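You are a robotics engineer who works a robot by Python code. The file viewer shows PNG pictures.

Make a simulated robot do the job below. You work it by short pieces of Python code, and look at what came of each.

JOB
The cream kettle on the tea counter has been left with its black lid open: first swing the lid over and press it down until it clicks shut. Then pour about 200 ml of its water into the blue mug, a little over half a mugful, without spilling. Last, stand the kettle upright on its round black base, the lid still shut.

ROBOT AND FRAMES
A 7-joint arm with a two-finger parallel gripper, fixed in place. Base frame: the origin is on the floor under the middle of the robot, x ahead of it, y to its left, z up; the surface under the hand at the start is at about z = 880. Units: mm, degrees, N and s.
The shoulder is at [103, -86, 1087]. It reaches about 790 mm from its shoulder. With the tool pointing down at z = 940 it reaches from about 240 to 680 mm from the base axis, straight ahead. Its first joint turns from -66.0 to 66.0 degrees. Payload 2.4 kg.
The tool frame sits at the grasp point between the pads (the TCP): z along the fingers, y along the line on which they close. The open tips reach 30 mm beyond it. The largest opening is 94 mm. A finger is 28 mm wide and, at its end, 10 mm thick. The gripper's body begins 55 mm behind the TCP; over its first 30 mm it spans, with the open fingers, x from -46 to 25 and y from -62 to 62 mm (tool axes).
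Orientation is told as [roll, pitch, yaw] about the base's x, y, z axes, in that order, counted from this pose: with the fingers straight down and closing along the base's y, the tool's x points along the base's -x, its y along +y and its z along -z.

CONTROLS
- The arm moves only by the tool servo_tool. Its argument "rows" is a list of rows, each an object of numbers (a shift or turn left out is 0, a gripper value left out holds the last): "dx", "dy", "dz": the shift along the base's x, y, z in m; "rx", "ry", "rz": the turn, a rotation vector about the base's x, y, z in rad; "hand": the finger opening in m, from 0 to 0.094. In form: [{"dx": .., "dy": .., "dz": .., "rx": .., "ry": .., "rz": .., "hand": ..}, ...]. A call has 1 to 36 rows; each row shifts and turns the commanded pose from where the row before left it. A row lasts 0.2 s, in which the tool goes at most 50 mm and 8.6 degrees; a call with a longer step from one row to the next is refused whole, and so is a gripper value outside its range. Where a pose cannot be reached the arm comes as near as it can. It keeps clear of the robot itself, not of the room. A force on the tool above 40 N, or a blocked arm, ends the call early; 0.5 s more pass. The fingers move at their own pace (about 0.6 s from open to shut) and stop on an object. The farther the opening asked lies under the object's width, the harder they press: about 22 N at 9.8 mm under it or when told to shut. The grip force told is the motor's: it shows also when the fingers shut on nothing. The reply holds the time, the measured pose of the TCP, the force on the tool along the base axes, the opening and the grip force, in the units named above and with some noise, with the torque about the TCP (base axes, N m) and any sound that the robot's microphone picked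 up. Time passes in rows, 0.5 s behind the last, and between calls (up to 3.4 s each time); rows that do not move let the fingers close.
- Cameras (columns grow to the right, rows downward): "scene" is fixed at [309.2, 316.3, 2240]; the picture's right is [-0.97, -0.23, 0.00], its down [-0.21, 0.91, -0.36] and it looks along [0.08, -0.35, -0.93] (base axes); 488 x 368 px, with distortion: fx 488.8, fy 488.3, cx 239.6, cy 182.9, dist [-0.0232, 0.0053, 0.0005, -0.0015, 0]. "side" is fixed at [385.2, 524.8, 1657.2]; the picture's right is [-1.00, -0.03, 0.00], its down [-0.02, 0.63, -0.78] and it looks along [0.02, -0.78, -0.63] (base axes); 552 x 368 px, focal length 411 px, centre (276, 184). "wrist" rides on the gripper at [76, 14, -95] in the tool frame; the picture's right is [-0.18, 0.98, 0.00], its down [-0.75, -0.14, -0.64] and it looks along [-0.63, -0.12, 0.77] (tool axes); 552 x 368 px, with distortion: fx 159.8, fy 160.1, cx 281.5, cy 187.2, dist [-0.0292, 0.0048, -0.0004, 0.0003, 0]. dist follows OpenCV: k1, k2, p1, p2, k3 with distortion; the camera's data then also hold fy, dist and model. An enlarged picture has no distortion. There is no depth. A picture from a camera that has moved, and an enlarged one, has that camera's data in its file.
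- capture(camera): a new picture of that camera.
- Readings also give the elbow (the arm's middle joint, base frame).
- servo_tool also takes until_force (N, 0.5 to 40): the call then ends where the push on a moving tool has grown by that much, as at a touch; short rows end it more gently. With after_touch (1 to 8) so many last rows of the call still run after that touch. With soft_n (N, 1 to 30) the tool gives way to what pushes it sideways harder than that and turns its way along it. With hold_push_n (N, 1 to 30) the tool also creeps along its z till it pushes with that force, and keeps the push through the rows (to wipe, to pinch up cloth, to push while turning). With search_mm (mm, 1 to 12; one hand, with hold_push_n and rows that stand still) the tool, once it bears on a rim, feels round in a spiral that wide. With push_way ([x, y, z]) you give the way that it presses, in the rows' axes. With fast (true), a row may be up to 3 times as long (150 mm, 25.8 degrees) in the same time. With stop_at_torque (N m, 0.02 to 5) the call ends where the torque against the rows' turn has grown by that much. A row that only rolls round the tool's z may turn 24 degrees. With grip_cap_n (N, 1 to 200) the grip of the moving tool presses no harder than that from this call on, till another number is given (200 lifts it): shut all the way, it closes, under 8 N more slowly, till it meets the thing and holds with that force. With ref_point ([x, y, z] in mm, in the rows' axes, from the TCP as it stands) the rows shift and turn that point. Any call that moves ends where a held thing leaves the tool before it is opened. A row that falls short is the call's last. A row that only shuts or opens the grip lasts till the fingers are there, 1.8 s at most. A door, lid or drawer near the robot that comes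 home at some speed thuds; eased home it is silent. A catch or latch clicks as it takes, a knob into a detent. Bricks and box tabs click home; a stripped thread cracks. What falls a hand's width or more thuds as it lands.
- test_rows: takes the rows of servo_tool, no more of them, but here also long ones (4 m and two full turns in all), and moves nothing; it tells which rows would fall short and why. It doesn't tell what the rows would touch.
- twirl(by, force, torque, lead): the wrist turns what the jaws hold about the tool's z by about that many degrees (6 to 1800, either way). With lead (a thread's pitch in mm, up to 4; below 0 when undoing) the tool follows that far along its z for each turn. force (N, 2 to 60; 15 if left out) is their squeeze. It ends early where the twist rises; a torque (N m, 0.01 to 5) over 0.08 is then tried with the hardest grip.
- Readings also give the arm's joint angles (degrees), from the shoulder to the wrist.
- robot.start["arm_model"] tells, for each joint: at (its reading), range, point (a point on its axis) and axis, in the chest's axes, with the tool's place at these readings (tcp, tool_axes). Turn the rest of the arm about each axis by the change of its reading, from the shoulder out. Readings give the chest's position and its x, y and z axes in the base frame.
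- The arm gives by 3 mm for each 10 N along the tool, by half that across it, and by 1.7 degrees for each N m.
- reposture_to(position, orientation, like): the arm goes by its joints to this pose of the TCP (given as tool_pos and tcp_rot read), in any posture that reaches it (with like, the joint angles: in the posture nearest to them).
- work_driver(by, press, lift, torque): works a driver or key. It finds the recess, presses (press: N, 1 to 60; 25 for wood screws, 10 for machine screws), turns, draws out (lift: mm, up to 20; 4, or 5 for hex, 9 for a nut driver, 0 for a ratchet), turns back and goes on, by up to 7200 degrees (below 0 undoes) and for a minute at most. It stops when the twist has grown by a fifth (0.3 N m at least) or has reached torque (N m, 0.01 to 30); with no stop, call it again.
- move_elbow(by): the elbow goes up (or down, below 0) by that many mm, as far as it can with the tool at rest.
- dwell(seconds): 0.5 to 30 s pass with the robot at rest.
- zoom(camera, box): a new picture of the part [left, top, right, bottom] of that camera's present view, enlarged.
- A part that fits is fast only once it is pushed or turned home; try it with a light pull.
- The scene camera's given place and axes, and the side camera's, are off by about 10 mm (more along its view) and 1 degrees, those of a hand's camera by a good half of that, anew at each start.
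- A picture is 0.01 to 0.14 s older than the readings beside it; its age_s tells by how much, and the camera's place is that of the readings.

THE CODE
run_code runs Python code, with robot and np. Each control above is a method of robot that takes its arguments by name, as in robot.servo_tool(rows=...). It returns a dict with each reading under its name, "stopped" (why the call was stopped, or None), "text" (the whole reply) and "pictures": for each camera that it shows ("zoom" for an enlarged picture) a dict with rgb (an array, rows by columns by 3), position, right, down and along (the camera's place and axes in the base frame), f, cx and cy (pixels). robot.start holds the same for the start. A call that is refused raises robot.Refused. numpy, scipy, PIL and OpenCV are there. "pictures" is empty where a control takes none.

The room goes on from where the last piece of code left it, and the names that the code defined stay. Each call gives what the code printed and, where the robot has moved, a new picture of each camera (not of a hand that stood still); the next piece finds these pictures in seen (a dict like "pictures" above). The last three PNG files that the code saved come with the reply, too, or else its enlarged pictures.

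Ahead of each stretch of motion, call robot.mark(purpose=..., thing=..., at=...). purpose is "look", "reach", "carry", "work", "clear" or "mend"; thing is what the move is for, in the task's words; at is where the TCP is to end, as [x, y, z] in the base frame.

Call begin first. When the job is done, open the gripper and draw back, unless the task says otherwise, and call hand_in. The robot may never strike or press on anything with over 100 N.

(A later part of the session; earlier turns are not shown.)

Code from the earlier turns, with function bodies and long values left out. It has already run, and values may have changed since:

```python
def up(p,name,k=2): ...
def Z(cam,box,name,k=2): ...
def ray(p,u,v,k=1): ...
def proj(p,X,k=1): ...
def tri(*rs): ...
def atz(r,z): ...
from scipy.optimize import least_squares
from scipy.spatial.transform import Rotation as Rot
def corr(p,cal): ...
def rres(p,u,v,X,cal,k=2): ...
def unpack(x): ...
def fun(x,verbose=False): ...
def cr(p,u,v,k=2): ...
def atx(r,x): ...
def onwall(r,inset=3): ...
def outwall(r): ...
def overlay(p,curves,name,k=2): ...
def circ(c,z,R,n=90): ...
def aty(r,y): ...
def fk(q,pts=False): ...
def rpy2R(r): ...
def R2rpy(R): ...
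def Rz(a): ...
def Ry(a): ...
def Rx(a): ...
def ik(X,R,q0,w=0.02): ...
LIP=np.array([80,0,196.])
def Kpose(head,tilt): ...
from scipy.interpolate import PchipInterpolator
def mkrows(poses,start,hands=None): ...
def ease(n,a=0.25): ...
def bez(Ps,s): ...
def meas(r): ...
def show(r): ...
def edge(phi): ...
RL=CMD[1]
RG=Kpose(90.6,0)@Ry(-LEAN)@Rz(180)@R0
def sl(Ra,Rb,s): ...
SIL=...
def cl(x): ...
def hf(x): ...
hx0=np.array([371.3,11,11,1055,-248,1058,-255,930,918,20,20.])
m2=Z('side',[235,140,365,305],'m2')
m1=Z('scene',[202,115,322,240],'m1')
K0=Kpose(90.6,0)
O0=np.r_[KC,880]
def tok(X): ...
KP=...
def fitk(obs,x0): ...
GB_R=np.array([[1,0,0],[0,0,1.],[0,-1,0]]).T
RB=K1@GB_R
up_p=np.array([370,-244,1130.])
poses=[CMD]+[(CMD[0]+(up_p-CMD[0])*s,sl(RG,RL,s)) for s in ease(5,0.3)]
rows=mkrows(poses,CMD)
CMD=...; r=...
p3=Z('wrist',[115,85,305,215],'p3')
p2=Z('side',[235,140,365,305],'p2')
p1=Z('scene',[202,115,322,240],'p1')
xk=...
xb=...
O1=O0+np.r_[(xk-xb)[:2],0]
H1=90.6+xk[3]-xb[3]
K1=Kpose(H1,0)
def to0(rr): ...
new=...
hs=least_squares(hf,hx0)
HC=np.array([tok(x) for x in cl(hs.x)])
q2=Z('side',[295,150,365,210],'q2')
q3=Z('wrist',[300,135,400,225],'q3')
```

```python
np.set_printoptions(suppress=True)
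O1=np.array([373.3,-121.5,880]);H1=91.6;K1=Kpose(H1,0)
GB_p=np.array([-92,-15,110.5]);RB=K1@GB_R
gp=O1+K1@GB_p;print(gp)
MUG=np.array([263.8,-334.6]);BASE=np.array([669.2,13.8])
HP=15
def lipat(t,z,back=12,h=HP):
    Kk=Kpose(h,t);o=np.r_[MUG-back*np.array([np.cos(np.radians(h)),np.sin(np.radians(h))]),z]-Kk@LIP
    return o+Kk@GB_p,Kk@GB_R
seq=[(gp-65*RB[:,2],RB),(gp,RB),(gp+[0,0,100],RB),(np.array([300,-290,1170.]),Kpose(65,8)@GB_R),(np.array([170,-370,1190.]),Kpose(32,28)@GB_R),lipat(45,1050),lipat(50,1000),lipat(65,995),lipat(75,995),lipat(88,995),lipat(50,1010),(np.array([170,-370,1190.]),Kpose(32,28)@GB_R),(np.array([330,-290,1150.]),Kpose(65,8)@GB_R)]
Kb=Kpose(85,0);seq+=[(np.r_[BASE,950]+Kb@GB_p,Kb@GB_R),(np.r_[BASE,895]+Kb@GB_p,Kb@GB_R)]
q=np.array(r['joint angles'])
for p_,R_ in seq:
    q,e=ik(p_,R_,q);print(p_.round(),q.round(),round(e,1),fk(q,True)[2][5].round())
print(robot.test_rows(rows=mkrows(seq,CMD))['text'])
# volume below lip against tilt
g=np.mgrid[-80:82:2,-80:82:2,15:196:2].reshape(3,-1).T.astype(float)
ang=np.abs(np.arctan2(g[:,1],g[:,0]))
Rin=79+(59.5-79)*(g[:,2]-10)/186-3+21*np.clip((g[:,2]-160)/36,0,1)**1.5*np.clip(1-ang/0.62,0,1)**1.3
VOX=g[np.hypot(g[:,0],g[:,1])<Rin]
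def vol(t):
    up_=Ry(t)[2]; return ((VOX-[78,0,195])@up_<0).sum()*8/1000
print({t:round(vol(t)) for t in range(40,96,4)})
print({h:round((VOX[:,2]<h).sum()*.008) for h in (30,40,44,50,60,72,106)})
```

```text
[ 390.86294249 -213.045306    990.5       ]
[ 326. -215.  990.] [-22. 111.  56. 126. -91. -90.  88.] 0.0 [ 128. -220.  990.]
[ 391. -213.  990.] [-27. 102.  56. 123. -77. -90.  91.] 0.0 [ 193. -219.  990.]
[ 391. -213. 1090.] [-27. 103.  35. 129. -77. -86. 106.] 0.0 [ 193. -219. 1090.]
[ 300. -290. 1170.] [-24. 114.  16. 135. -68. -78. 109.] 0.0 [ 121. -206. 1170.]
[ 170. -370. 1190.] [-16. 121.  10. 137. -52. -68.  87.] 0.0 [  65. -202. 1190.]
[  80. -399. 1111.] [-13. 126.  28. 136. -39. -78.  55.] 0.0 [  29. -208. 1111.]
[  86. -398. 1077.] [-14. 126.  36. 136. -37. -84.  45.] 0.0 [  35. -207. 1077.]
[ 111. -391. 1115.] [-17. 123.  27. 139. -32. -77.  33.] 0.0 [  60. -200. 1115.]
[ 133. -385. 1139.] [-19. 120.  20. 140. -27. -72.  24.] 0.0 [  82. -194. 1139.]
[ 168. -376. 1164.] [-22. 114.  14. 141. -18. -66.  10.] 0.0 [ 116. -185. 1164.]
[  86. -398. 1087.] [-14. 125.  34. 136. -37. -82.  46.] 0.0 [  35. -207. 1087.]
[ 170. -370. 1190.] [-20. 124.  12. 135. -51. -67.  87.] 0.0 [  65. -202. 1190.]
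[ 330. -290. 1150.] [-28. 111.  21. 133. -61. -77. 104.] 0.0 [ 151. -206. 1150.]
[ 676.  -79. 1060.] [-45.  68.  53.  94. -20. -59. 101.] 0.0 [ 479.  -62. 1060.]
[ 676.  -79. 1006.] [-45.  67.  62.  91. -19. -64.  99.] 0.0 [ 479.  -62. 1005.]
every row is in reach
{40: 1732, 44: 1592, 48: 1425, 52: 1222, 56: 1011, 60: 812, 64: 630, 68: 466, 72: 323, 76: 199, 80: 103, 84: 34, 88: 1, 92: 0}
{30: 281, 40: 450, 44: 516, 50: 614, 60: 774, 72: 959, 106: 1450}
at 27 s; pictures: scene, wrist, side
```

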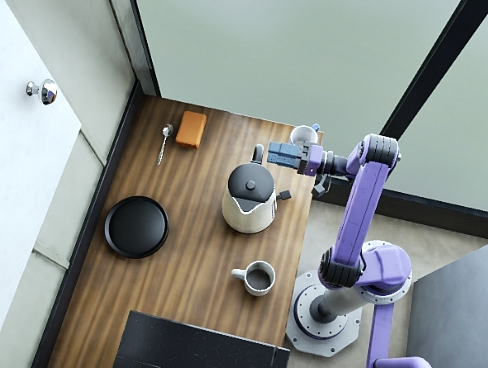

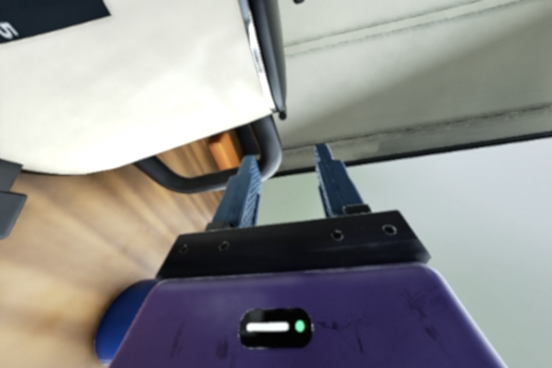

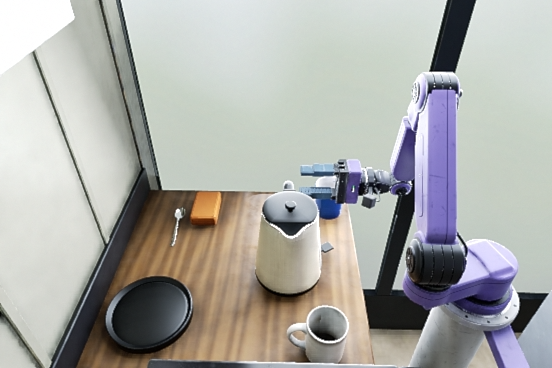

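```python
pre=gp-62*RB[:,2]
robot.mark(purpose='reach',thing='handle of the cream kettle',at=gp.tolist())
poses=[(bez([CMD[0],[320,-216,995],pre],s),sl(CMD[1],RB,s)) for s in ease(6,0.3)]
r=robot.servo_tool(rows=mkrows(poses,CMD));show(r);CMD=poses[-1]
err=meas(r)[0]-pre;print(err)
if not r['stopped'] and np.abs(err[1:]).max()<3:
    poses=[(pre+(gp-pre)*s,RB) for s in np.linspace(0,1,14)[1:]]+[(gp,RB)]*3
    r=robot.servo_tool(rows=mkrows(poses,CMD),until_force=4);show(r)
    CMD=poses[-1] if not r['stopped'] else meas(r)
p3=Z('wrist',[150,60,430,260],'p3');p3['cam']='wrist'
p2=Z('side',[235,140,365,305],'p2');p2['cam']='side'
p1=Z('scene',[222,125,302,205],'p1');p1['cam']='scene'
```

```text
t: 28.4
tool_pos: [328.7, -214.7, 990.8]
tcp_rot: [90.1, 0.3, -88.2]
wrist_force: [-0.3, -0.1, -0.4]
ft_torque: [-0.04, 0.0, 0.0]
finger_gap: 52.4
finger_force: 0.0
joint angles: [-20.4, 109.3, 56.1, 127.3, -90.6, -90.0, 86.8]
elbow: [129.3, -211.3, 1258.8]
joints allow a turn about the tool's z of: [110.0, -270.0]
chest position: [-0.6, -0.1, 1119.8]
chest axes: [[1.0, 0.0, 0.0], [0.0, 1.0, 0.0], [0.0, 0.0, 1.0]]
[-0.18711536  0.0764476   0.3       ]
t: 31.8
tool_pos: [391.1, -214.1, 990.6]
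tcp_rot: [90.0, 0.3, -88.2]
wrist_force: [-0.3, -0.1, 0.2]
mean force: [0.15, 0.1, 0.44]
ft_torque: [-0.03, 0.02, 0.0]
finger_gap: 52.4
finger_force: 0.1
joint angles: [-24.9, 100.3, 56.3, 123.4, -77.0, -90.0, 90.5]
elbow: [187.6, -193.1, 1260.3]
joints allow a turn about the tool's z of: [90.0, -270.0]
chest position: [-0.6, -0.1, 1119.8]
chest axes: [[1.0, 0.0, 0.0], [0.0, 1.0, 0.0], [0.0, 0.0, 1.0]]
p3 {'f': 289.0, 'cx': 259.9, 'cy': 237.1, 'rgb': (372, 552, 3)}
p2 {'f': 915.9, 'cx': 222.5, 'cy': 98.1, 'rgb': (368, 552, 3)}
p1 {'f': 2270.7, 'cx': 139.5, 'cy': 269.6, 'rgb': (372, 488, 3)}
at 32 s; pictures: scene, wrist, side, p3.png, p2.png, p1.png
```

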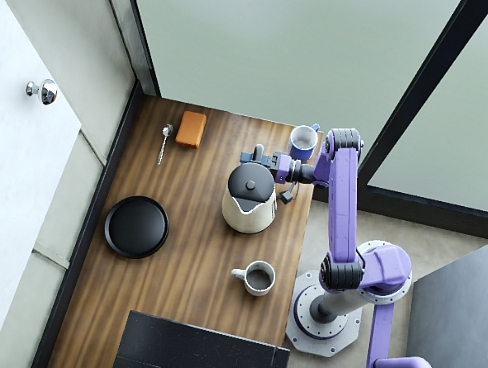

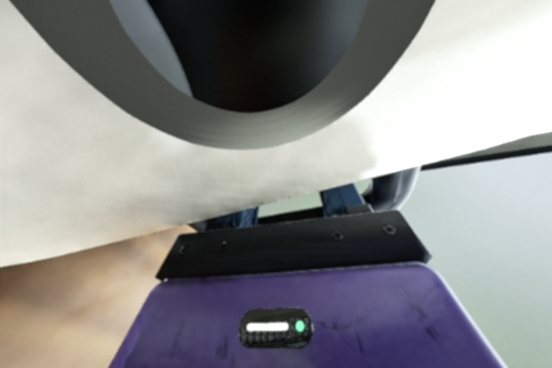

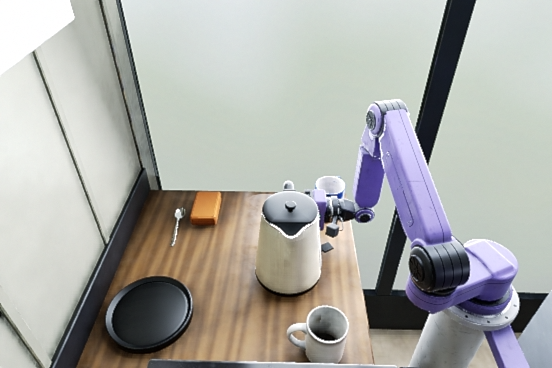

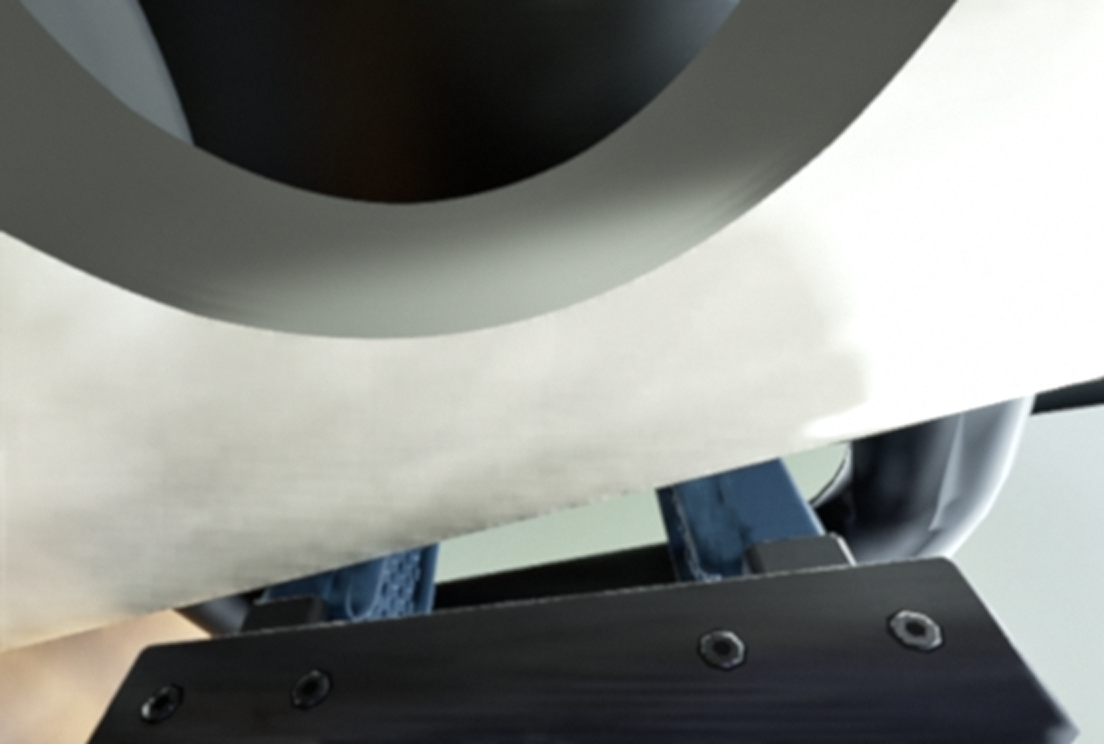

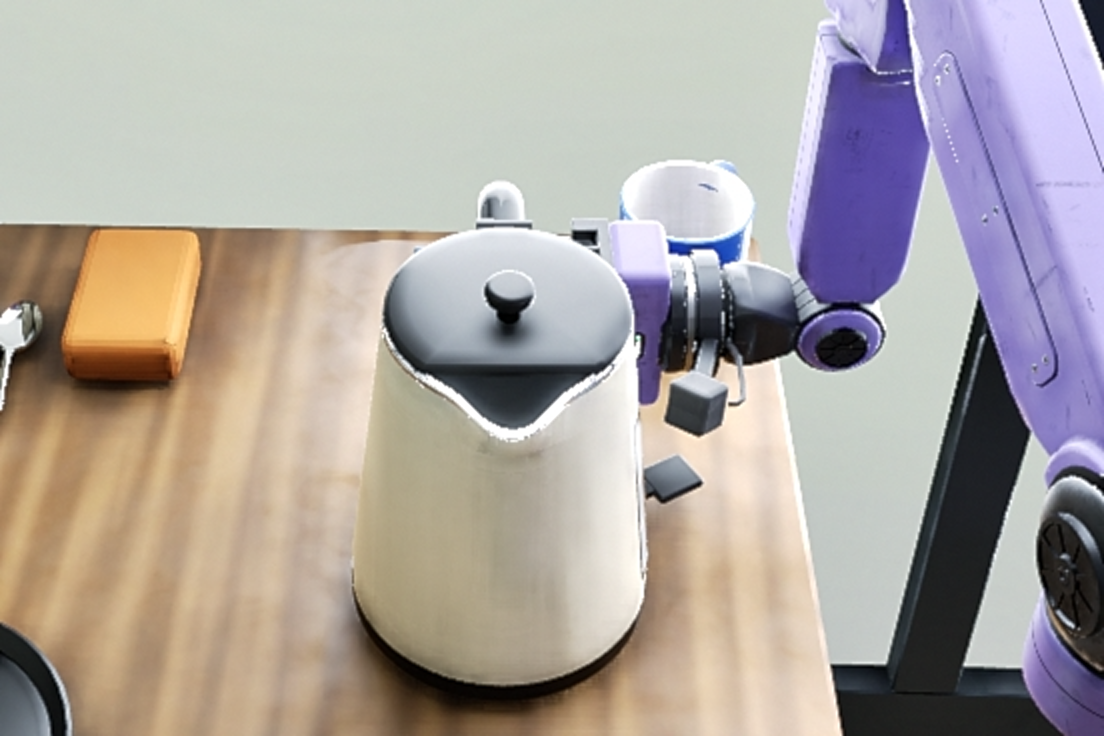

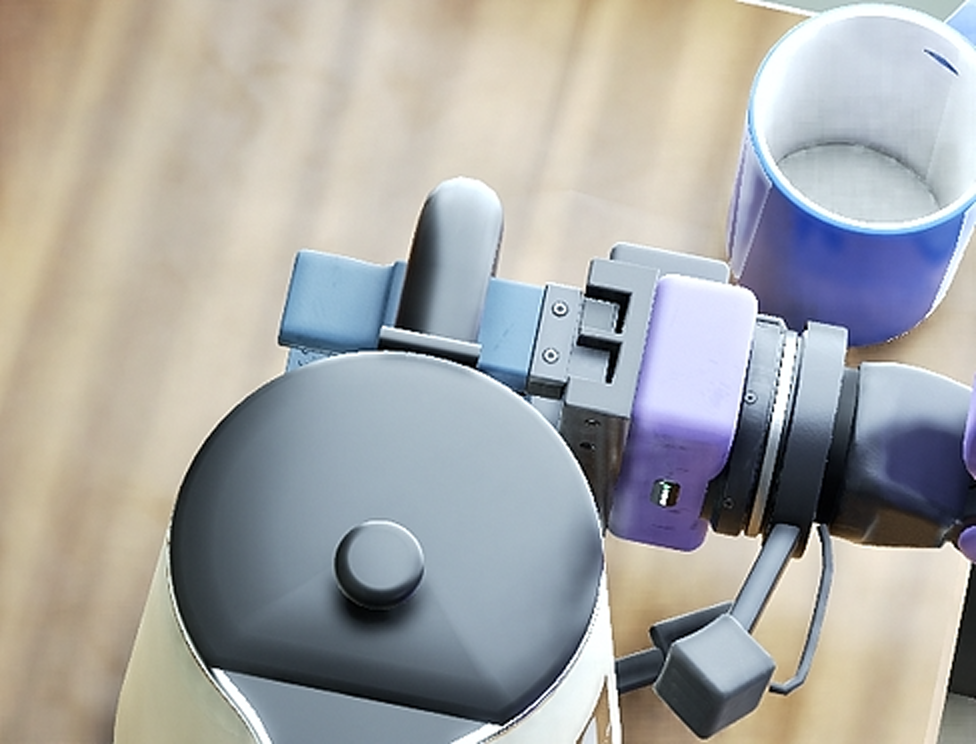

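```python
r=robot.servo_tool(rows=[{'hand':0.094},{},{}]);show(r);rg=r
p3=Z('wrist',[150,120,450,300],'p3');p3['cam']='wrist'
p2=Z('side',[235,140,365,305],'p2');p2['cam']='side'
p1=Z('scene',[202,115,322,240],'p1');p1['cam']='scene'
```

```text
t: 37.4
tool_pos: [391.3, -214.0, 989.2]
tcp_rot: [90.1, -0.2, -88.4]
wrist_force: [-1.4, 0.3, -6.5]
mean force: [-0.34, 0.46, -5.36]
ft_torque: [-0.02, 0.0, -0.03]
finger_gap: 78.8
finger_force: 0.0
joint angles: [-25.0, 100.4, 56.5, 123.4, -77.0, -90.0, 90.0]
elbow: [186.9, -191.3, 1261.3]
joints allow a turn about the tool's z of: [90.0, -270.0]
chest position: [-0.5, -0.1, 1119.8]
chest axes: [[1.0, 0.0, -0.0001], [0.0, 1.0, 0.0], [0.0001, 0.0, 1.0]]
p3 {'f': 284.3, 'cx': 241.2, 'cy': 143.5, 'rgb': (372, 552, 3)}
p2 {'f': 915.9, 'cx': 222.5, 'cy': 98.1, 'rgb': (368, 552, 3)}
p1 {'f': 1452.8, 'cx': 177.0, 'cy': 202.2, 'rgb': (372, 488, 3)}
at 38 s; pictures: scene, wrist, side, p3.png, p2.png, p1.png
```

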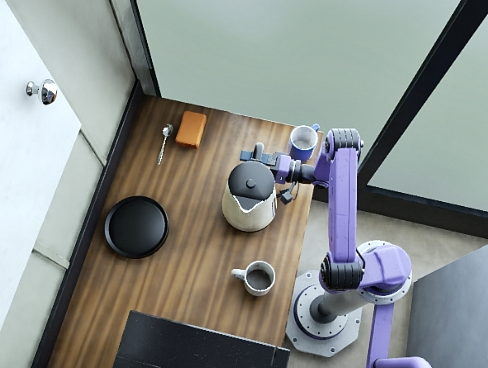

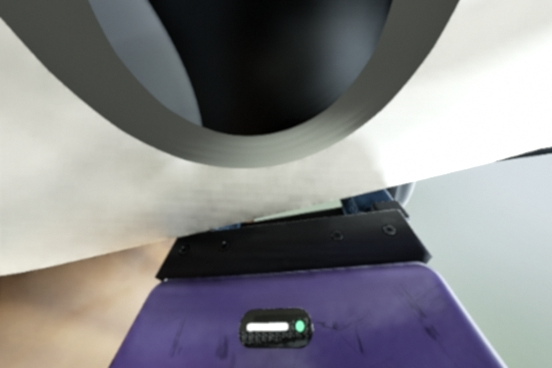

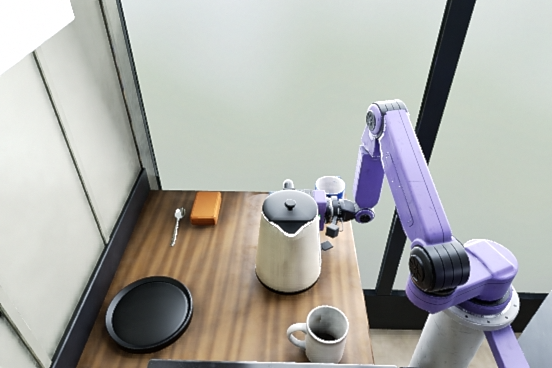

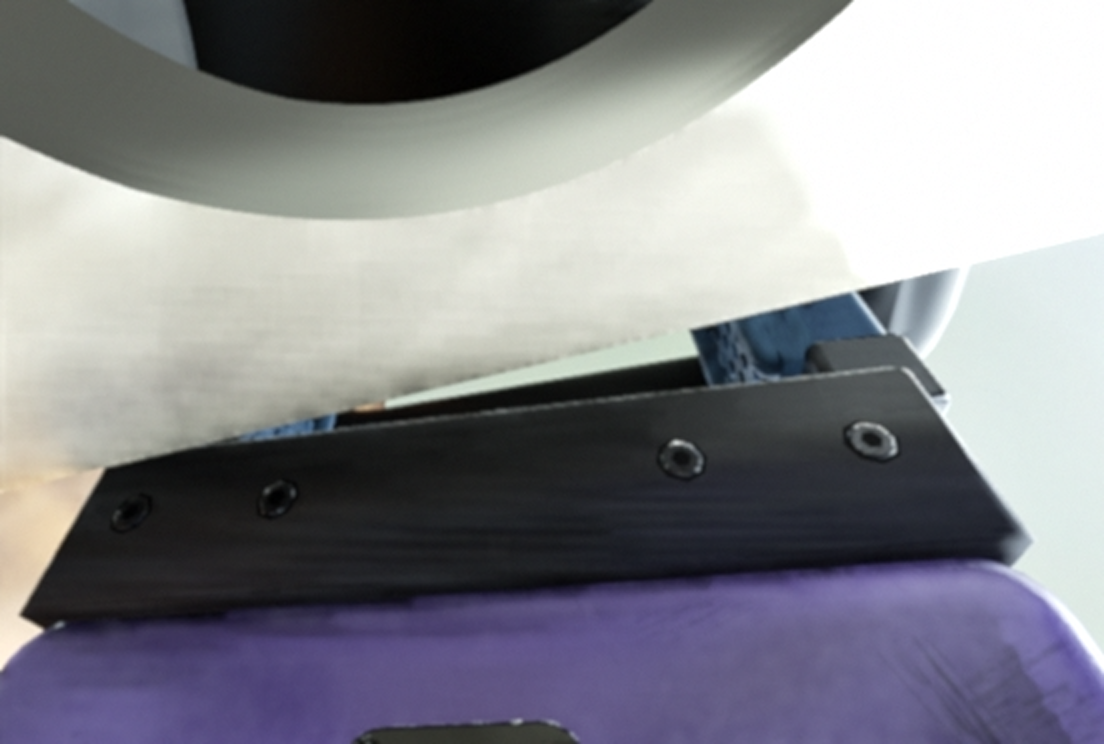

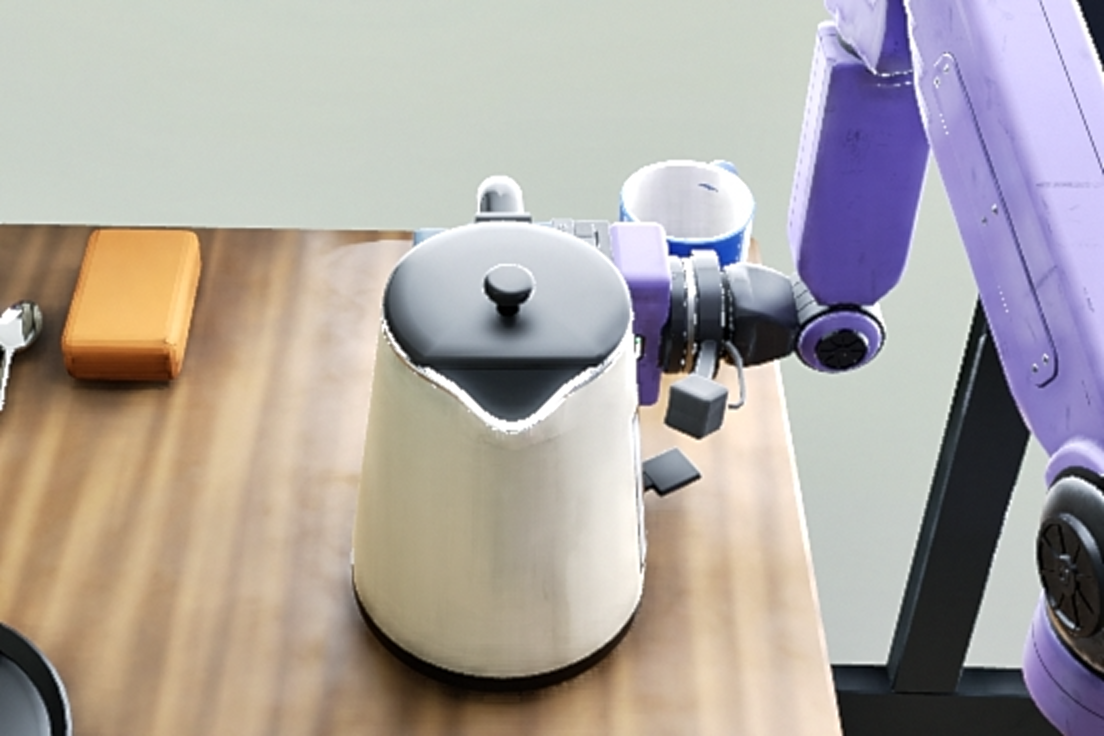

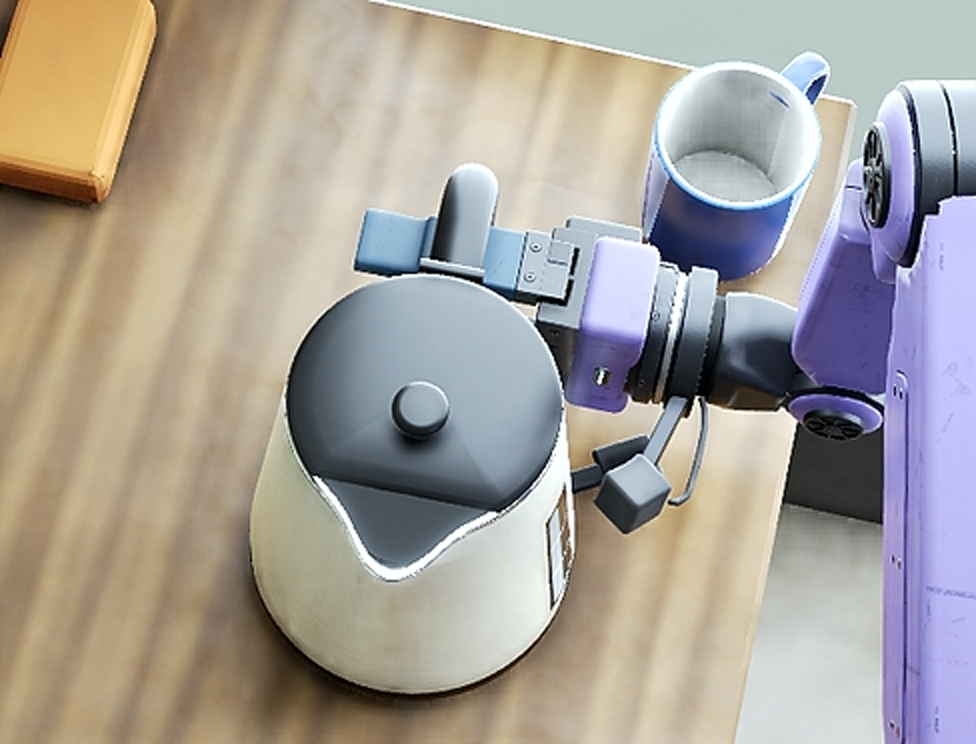

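```python
end=CMD[0]+[0,0,30]
poses=[(CMD[0]+(end-CMD[0])*s,RB) for s in ease(6,0.3)]+[(end,RB)]*5
robot.mark(purpose='carry',thing='cream kettle',at=[86,-398,1080])
r=robot.servo_tool(rows=mkrows(poses,CMD));show(r);CMD=poses[-1] if not r['stopped'] else meas(r)
s3=Z('wrist',[150,120,450,300],'s3');s3['cam']='wrist'
s2=Z('side',[235,140,365,305],'s2');s2['cam']='side'
s1=Z('scene',[202,115,322,240],'s1');s1['cam']='scene'
```

```text
t: 40.7
tool_pos: [392.1, -213.3, 1018.0]
tcp_rot: [90.4, -1.8, -88.4]
wrist_force: [0.2, 0.1, -13.7]
mean force: [-0.19, -0.04, -14.01]
ft_torque: [-0.98, -0.25, 0.03]
finger_gap: 78.9
finger_force: 0.1
joint angles: [-24.8, 100.3, 50.8, 125.8, -77.1, -89.6, 91.6]
elbow: [181.2, -178.7, 1283.7]
joints allow a turn about the tool's z of: [90.0, -270.0]
chest position: [-0.5, -0.1, 1119.8]
chest axes: [[1.0, 0.0, -0.0001], [0.0, 1.0, 0.0], [0.0001, 0.0, 1.0]]
s3 {'f': 284.3, 'cx': 241.2, 'cy': 143.5, 'rgb': (372, 552, 3)}
s2 {'f': 915.9, 'cx': 222.5, 'cy': 98.1, 'rgb': (368, 552, 3)}
s1 {'f': 1452.8, 'cx': 177.0, 'cy': 202.2, 'rgb': (372, 488, 3)}
at 42 s; pictures: scene, wrist, side, s3.png, s2.png, s1.png
```

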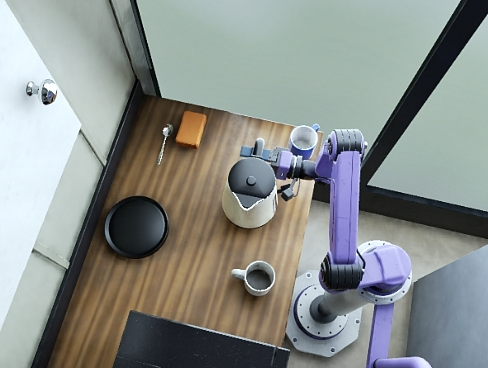

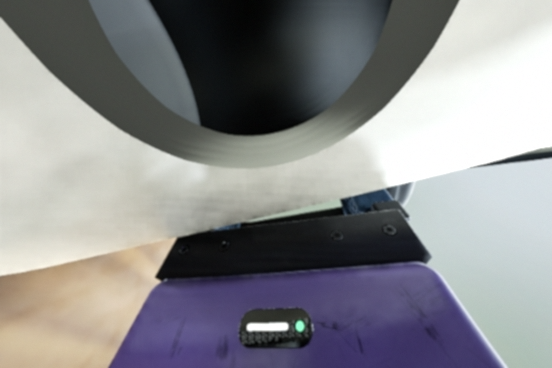

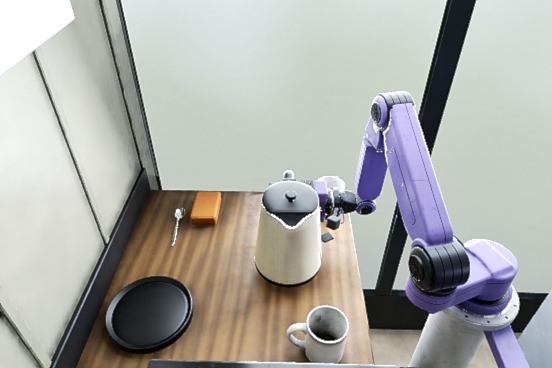

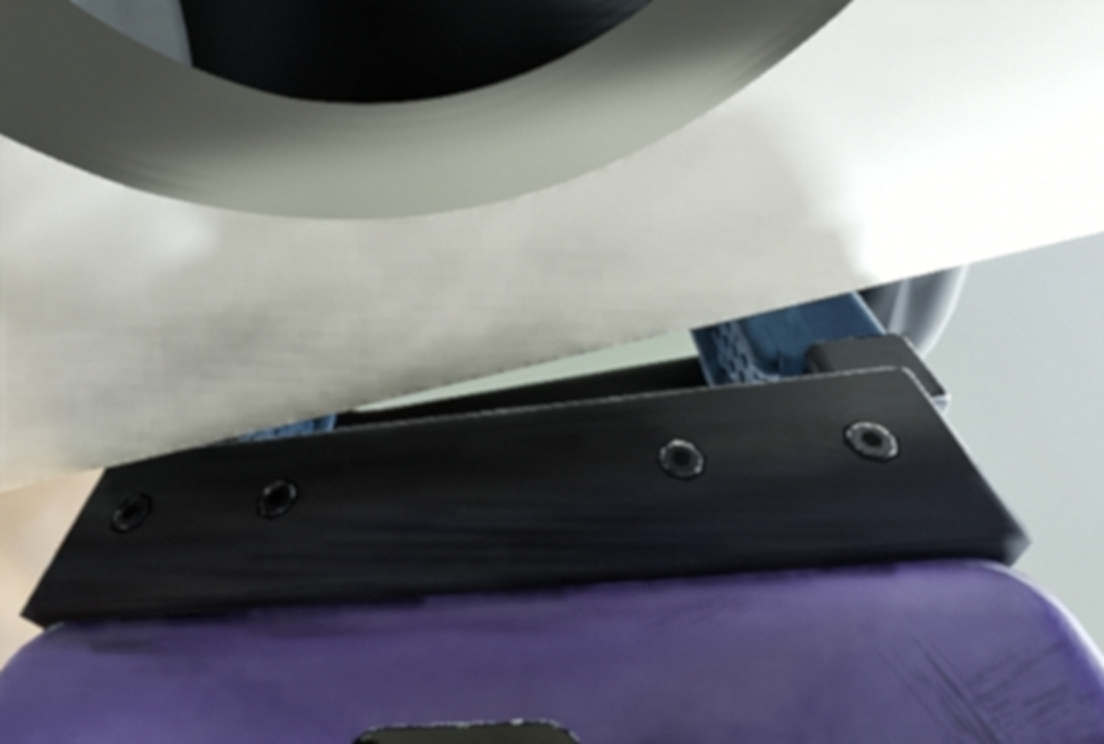

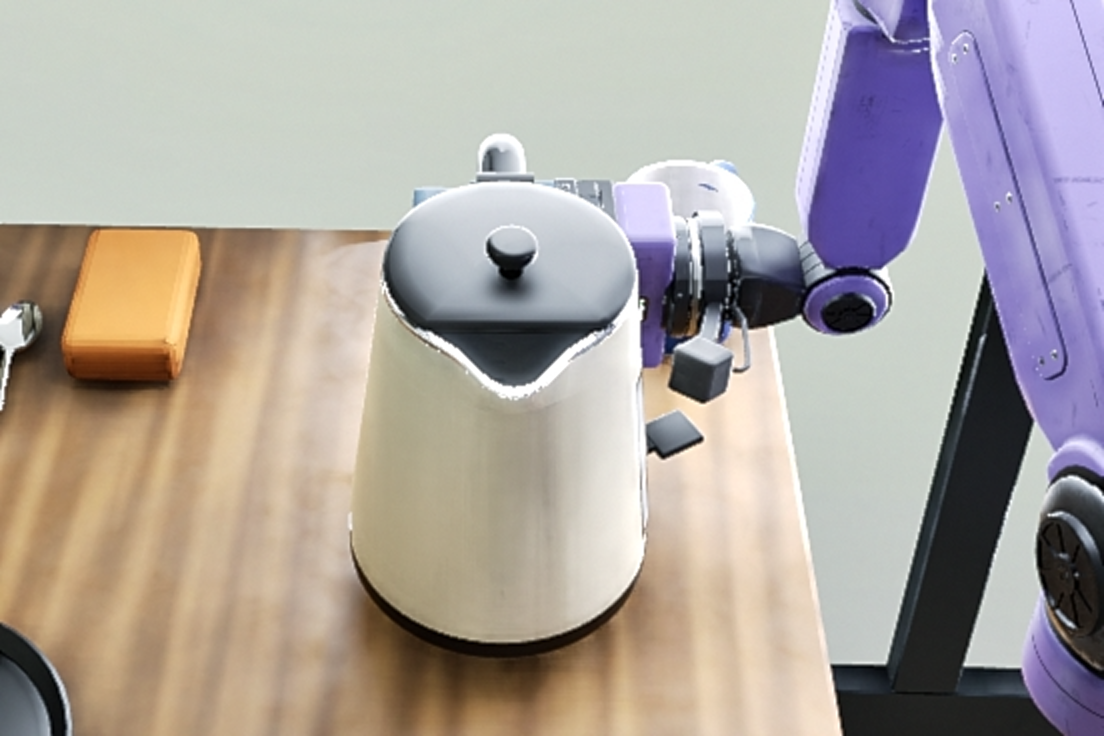

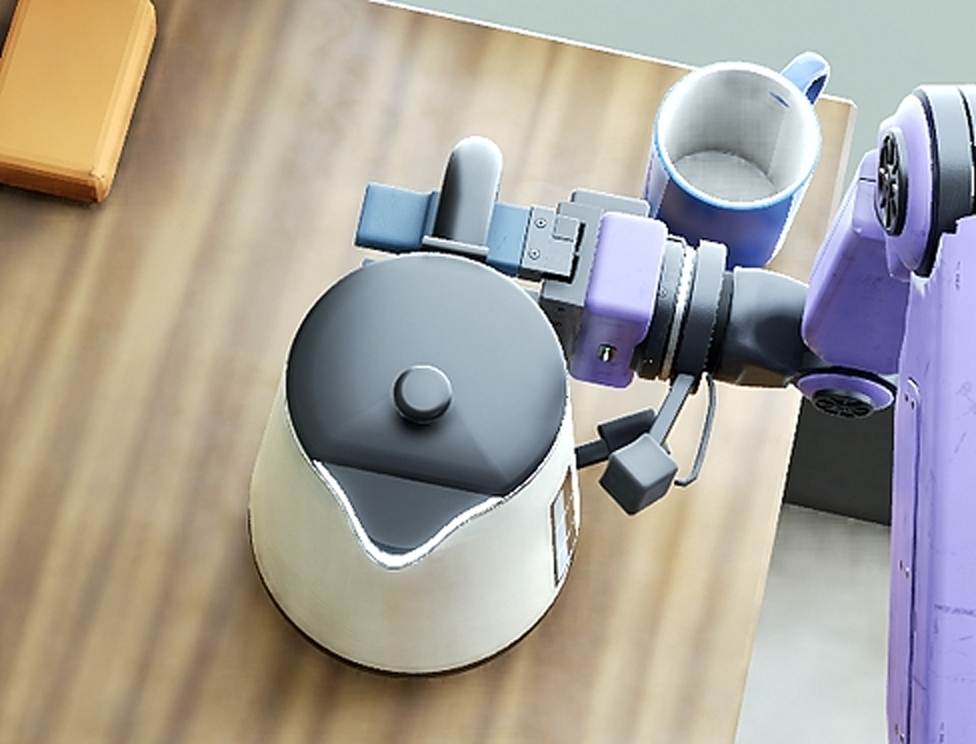

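```python
KP['spoutm']=tok(tri(cr(m1,394,570),cr(m2,513,423))[0]);print(KP['spoutm'])
KP['p1m']=tok(tri(cr(m1,657,436),cr(m2,685,448))[0]);KP['p2m']=tok(tri(cr(m1,673,480),cr(m2,709,476))[0])
xa=fitk([('spoutm',p1,391,577),('spoutm',p2,513,427),('knob',p1,420,409),('knob',p2,508,285),('p1m',p1,643,435),('p1m',p2,675,447),('p2m',p2,701,474)],[370,-150,895,90,0,0])
xs=fitk([('spoutm',s1,390,565),('spoutm',s2,514,393),('knob',s1,423,394),('knob',s2,511,246),('p1m',s1,650,408),('p1m',s2,679,409),('p2m',s2,705,436)],[370,-150,895,90,0,0])
Gs=[]
for x,rr in ((xa,rg),(xs,r)):
    Kk=Rz(x[3])@Ry(x[4])@Rx(x[5]);p_,R_=meas(rr)
    Gs.append((Kk.T@(p_-x[:3]),Kk.T@R_));print(Gs[-1][0].round(1),np.degrees(Rot.from_matrix(Gs[-1][1]@GB_R.T).as_rotvec()).round(1))
G_p=(Gs[0][0]+Gs[1][0])/2;G_R=sl(Gs[0][1],Gs[1][1],.5)
def tool_of(o,Kk): return o+Kk@G_p,Kk@G_R
def ket_of(p_,R_):
    Kk=R_@G_R.T;return p_-Kk@G_p,Kk
def lipat(t,z,back=12,h=HP):
    Kk=Kpose(h,t);return tool_of(np.r_[MUG-back*np.array([np.cos(np.radians(h)),np.sin(np.radians(h))]),z]-Kk@LIP,Kk)
SURF=np.vstack([circ([0,0],z,79+(59.5-79)*max(z-10,0)/186,48) for z in np.linspace(0,196,25)]+[circ([0,0],0,R,24) for R in (20,40,60)]+[np.array([[62+18*s**1.5,0,160+36*s] for s in np.linspace(0,1,8)]),np.array([KP['p1'],KP['p2'],KP['knob']+[0,0,6]]),HC[::5]+[-11,0,0]])
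def clear(p_,R_):
    o,Kk=ket_of(p_,R_);X=o+SURF@Kk.T
    def cyl(c,R,top):
        dr=np.hypot(*(X[:,:2]-c).T)-R;dz=X[:,2]-top;return np.hypot(np.maximum(dr,0),np.maximum(dz,0)).min()
    tb=np.sqrt(np.maximum(203-X[:,0],0)**2+np.maximum(X[:,2]-880,0)**2).min()
    return dict(mug=round(cyl(MUG,40,974)),white=round(cyl([300,83],40,974)),base=round(cyl(BASE,90,904)),table=round(tb),wall=round(X[:,1].min()+515),lip=(o+Kk@LIP).round().tolist())
# carry: key frames (tcp xyz, heading, tilt)
e=lipat(48,1012,16)
keys=np.array([[*CMD[0],92.5,0],[375,-228,1085,88,0],[300,-290,1160,64,7],[175,-362,1172,32,25],[100,-392,1125,17,42],[*e[0],HP,48]])
from scipy.interpolate import CubicSpline
def path(keys,n,a=0.2):
    d=np.linalg.norm(np.diff(keys,axis=0)*[1,1,1,2,2],axis=1);u=np.r_[0,np.cumsum(d)]/d.sum()
    sp=PchipInterpolator(u,keys);return [(k[:3],Kpose(k[3],k[4])@G_R) for k in sp(ease(n,a))]
poses=path(keys,28)
q=np.array(r['joint angles'])
for p_,R_ in poses:
    q,e_=ik(p_,R_,q);print(p_.round(),q.round(),clear(p_,R_))
print(robot.test_rows(rows=mkrows(poses,CMD))['text'])
```

```text
[ 78.7977737   -0.62518755 194.7       ]
pose [ 373.2 -122.9  881.6   92.9   -0.3    0.1] res 0.9
pose [ 374.4 -128.1  907.9   92.1    1.9   -0.4] res 1.0
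[-91.4 -13.2 108.1] [-0.2  0.5 -1.3]
[-89.3 -15.3 107.2] [ 0.  -0.1 -0.5]
[ 391. -213. 1023.] [-25. 100.  49. 127. -77. -89.  94.] {'mug': 96, 'white': 100, 'base': 158, 'table': 35, 'wall': 253, 'lip': [369.0, -44.0, 1111.0]}
[ 390. -214. 1029.] [-25. 100.  48. 127. -77. -89.  94.] {'mug': 95, 'white': 101, 'base': 160, 'table': 42, 'wall': 252, 'lip': [369.0, -45.0, 1118.0]}
[ 388. -216. 1040.] [-24. 100.  46. 128. -77. -89.  96.] {'mug': 94, 'white': 102, 'base': 163, 'table': 52, 'wall': 250, 'lip': [369.0, -46.0, 1128.0]}
[ 385. -219. 1055.] [-24. 101.  43. 129. -77. -88.  98.] {'mug': 93, 'white': 104, 'base': 169, 'table': 67, 'wall': 247, 'lip': [368.0, -49.0, 1143.0]}
[ 380. -223. 1072.] [-24. 101.  39. 130. -76. -88. 100.] {'mug': 92, 'white': 107, 'base': 178, 'table': 84, 'wall': 243, 'lip': [367.0, -53.0, 1160.0]}
[ 373. -230. 1089.] [-23. 102.  35. 132. -76. -87. 103.] {'mug': 94, 'white': 112, 'base': 190, 'table': 102, 'wall': 237, 'lip': [367.0, -59.0, 1178.0]}
[ 363. -238. 1106.] [-23. 104.  31. 133. -75. -86. 105.] {'mug': 93, 'white': 122, 'base': 205, 'table': 117, 'wall': 229, 'lip': [366.0, -67.0, 1193.0]}
[ 351. -249. 1123.] [-22. 105.  27. 135. -73. -84. 106.] {'mug': 87, 'white': 135, 'base': 221, 'table': 131, 'wall': 220, 'lip': [366.0, -76.0, 1207.0]}
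[ 337. -261. 1138.] [-22. 107.  23. 136. -71. -83. 107.] {'mug': 82, 'white': 151, 'base': 239, 'table': 142, 'wall': 209, 'lip': [367.0, -88.0, 1217.0]}
[ 322. -273. 1150.] [-21. 109.  20. 137. -69. -81. 107.] {'mug': 79, 'white': 168, 'base': 256, 'table': 149, 'wall': 198, 'lip': [367.0, -101.0, 1225.0]}
[ 307. -285. 1158.] [-21. 110.  17. 138. -67. -80. 106.] {'mug': 79, 'white': 183, 'base': 273, 'table': 153, 'wall': 188, 'lip': [367.0, -115.0, 1227.0]}
[ 292. -296. 1162.] [-20. 112.  16. 139. -64. -79. 105.] {'mug': 79, 'white': 197, 'base': 289, 'table': 152, 'wall': 180, 'lip': [365.0, -130.0, 1226.0]}
[ 275. -307. 1164.] [-19. 113.  15. 139. -62. -78. 102.] {'mug': 78, 'white': 213, 'base': 306, 'table': 149, 'wall': 171, 'lip': [363.0, -145.0, 1222.0]}
[ 257. -318. 1167.] [-19. 114.  14. 140. -60. -76. 100.] {'mug': 74, 'white': 229, 'base': 326, 'table': 146, 'wall': 162, 'lip': [360.0, -163.0, 1217.0]}
[ 239. -329. 1169.] [-18. 116.  13. 140. -57. -75.  97.] {'mug': 67, 'white': 247, 'base': 348, 'table': 141, 'wall': 154, 'lip': [355.0, -181.0, 1211.0]}
[ 220. -339. 1170.] [-17. 117.  13. 141. -54. -74.  93.] {'mug': 57, 'white': 266, 'base': 371, 'table': 137, 'wall': 146, 'lip': [350.0, -201.0, 1203.0]}
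[ 201. -349. 1171.] [-16. 117.  12. 141. -52. -73.  90.] {'mug': 43, 'white': 285, 'base': 396, 'table': 131, 'wall': 129, 'lip': [343.0, -220.0, 1195.0]}
[ 183. -358. 1172.] [-15. 118.  12. 141. -49. -72.  86.] {'mug': 32, 'white': 303, 'base': 420, 'table': 126, 'wall': 114, 'lip': [334.0, -240.0, 1185.0]}
[ 166. -366. 1171.] [-14. 119.  13. 141. -47. -72.  82.] {'mug': 25, 'white': 320, 'base': 441, 'table': 119, 'wall': 100, 'lip': [325.0, -258.0, 1173.0]}
[ 147. -374. 1164.] [-13. 119.  14. 141. -44. -72.  76.] {'mug': 12, 'white': 335, 'base': 446, 'table': 105, 'wall': 87, 'lip': [314.0, -278.0, 1154.0]}
[ 129. -381. 1153.] [-12. 120.  17. 141. -41. -74.  69.] {'mug': 19, 'white': 348, 'base': 452, 'table': 88, 'wall': 75, 'lip': [300.0, -297.0, 1129.0]}
[ 113. -387. 1139.] [-11. 121.  21. 141. -39. -76.  63.] {'mug': 32, 'white': 357, 'base': 458, 'table': 76, 'wall': 65, 'lip': [286.0, -313.0, 1101.0]}
[ 100. -392. 1125.] [-10. 121.  24. 140. -38. -78.  57.] {'mug': 39, 'white': 362, 'base': 464, 'table': 74, 'wall': 58, 'lip': [273.0, -324.0, 1076.0]}
[  91. -395. 1111.] [-10. 122.  28. 139. -38. -81.  53.] {'mug': 39, 'white': 363, 'base': 467, 'table': 76, 'wall': 53, 'lip': [263.0, -331.0, 1055.0]}
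[  85. -397. 1098.] [-10. 123.  31. 138. -38. -83.  50.] {'mug': 36, 'white': 362, 'base': 470, 'table': 75, 'wall': 50, 'lip': [256.0, -335.0, 1036.0]}
[  81. -398. 1088.] [-10. 123.  34. 138. -38. -84.  48.] {'mug': 32, 'white': 362, 'base': 471, 'table': 74, 'wall': 49, 'lip': [252.0, -337.0, 1023.0]}
[  79. -399. 1082.] [-10. 124.  35. 137. -39. -85.  47.] {'mug': 29, 'white': 361, 'base': 471, 'table': 72, 'wall': 48, 'lip': [249.0, -338.0, 1015.0]}
[  78. -399. 1079.] [-10. 124.  36. 137. -39. -85.  46.] {'mug': 28, 'white': 361, 'base': 472, 'table': 71, 'wall': 47, 'lip': [248.0, -339.0, 1012.0]}
every row is in reach
at 44 s; pictures: scene, wrist, side
```

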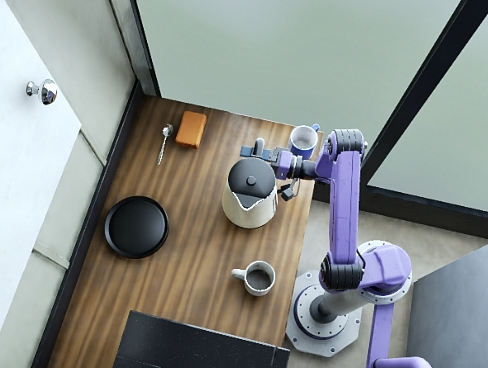

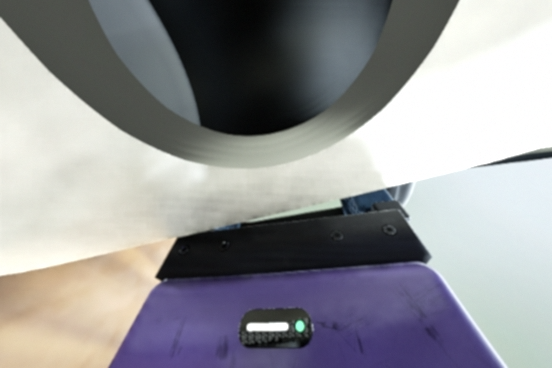

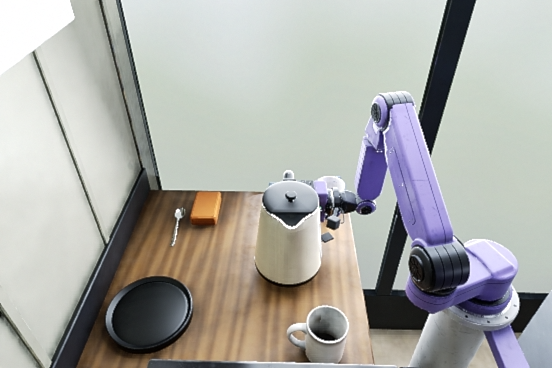

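```python
HP=12
e=lipat(48,1012,16,HP)
keys=np.array([[*CMD[0],92.5,0],[375,-228,1085,88,0],[300,-288,1155,63,3],[170,-358,1178,29,17],[98,-385,1138,14,36],[*e[0],HP,48]])
poses=path(keys,30)
cs=[clear(*p_) for p_ in poses];print({k:min(c[k] for c in cs) for k in ('mug','white','wall')})
poses+=[poses[-1]]*5
rows=mkrows(poses,CMD)
tt=robot.test_rows(rows=rows)['text'];print(tt)
if tt.startswith('every') and min(c['mug'] for c in cs)>24:
    robot.mark(purpose='carry',thing='cream kettle',at=e[0].tolist())
    r=robot.servo_tool(rows=rows);show(r);CMD=poses[-1] if not r['stopped'] else meas(r)
    print(clear(*meas(r)))
    t3=Z('wrist',[150,120,450,300],'t3');t3['cam']='wrist'
    t2=Z('side',[300,110,440,240],'t2');t2['cam']='side'
    t1=Z('scene',[275,95,395,195],'t1');t1['cam']='scene'
```

```text
{'mug': 16, 'white': 100, 'wall': 58}
every row is in reach
at 46 s; pictures: scene, wrist, side
```

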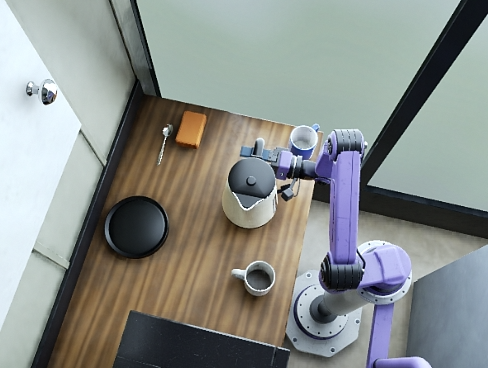

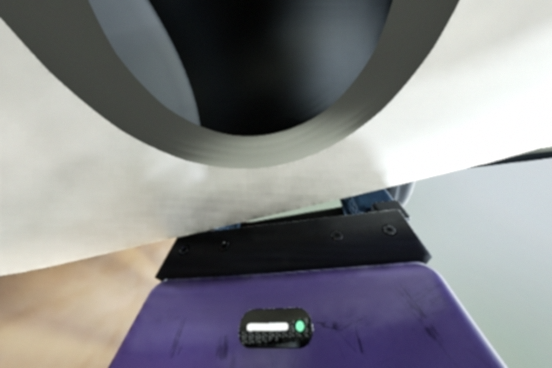

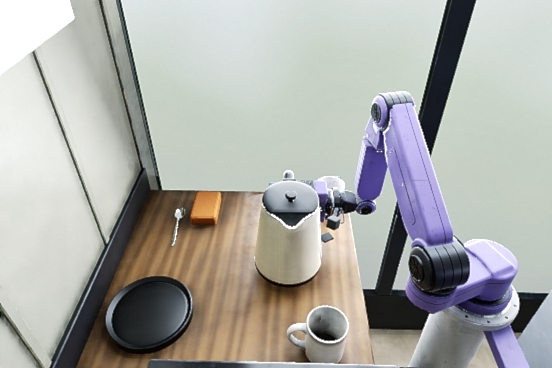

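```python
keys=np.array([[*CMD[0],92.5,0],[375,-228,1085,88,0],[300,-288,1155,63,3],[175,-356,1188,30,16],[96,-385,1172,14,33],[*e[0],HP,48]])
poses=path(keys,31)
cs=[clear(*p_) for p_ in poses];print([c['mug'] for c in cs],min(c['wall'] for c in cs))
poses+=[poses[-1]]*5
rows=mkrows(poses,CMD)
if min(c['mug'] for c in cs)>24:
  tt=robot.test_rows(rows=rows)['text'];print(tt)
  if tt.startswith('every'):
    robot.mark(purpose='carry',thing='cream kettle',at=e[0].tolist())
    r=robot.servo_tool(rows=rows);show(r);CMD=poses[-1] if not r['stopped'] else meas(r)
    print(clear(*meas(r)))
    t3=Z('wrist',[150,120,450,300],'t3');t3['cam']='wrist'
    t2=Z('side',[300,110,440,240],'t2');t2['cam']='side'
    t1=Z('scene',[275,95,395,195],'t1');t1['cam']='scene'
```

```text
[96, 95, 95, 93, 92, 93, 94, 90, 83, 78, 76, 77, 80, 85, 87, 87, 83, 76, 66, 57, 46, 36, 47, 57, 61, 57, 50, 42, 35, 30, 28] 58
every row is in reach
t: 55.0
tool_pos: [75.4, -389.6, 1076.3]
tcp_rot: [91.8, -48.5, -170.0]
wrist_force: [-1.2, -0.1, -13.2]
mean force: [0.12, 0.18, -13.95]
ft_torque: [-0.26, 0.25, 0.03]
finger_gap: 78.8
finger_force: 0.1
joint angles: [-7.0, 121.5, 35.9, 141.0, -35.8, -88.7, 43.3]
elbow: [53.2, -159.1, 1337.8]
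joints allow a turn about the tool's z of: [130.0, -210.0]
chest position: [-0.6, -0.2, 1119.8]
chest axes: [[1.0, 0.0, 0.0], [0.0, 1.0, 0.0001], [0.0, -0.0001, 1.0]]
{'mug': 26, 'white': 357, 'base': 471, 'table': 71, 'wall': 56, 'lip': [248.0, -339.0, 1008.0]}
t3 {'f': 284.3, 'cx': 241.2, 'cy': 143.5, 'rgb': (372, 552, 3)}
t2 {'f': 1162.5, 'cx': 9.9, 'cy': 209.5, 'rgb': (368, 552, 3)}
t1 {'f': 1812.0, 'cx': -111.2, 'cy': 327.5, 'rgb': (372, 488, 3)}
at 56 s; pictures: scene, wrist, side, t3.png, t2.png, t1.png
```

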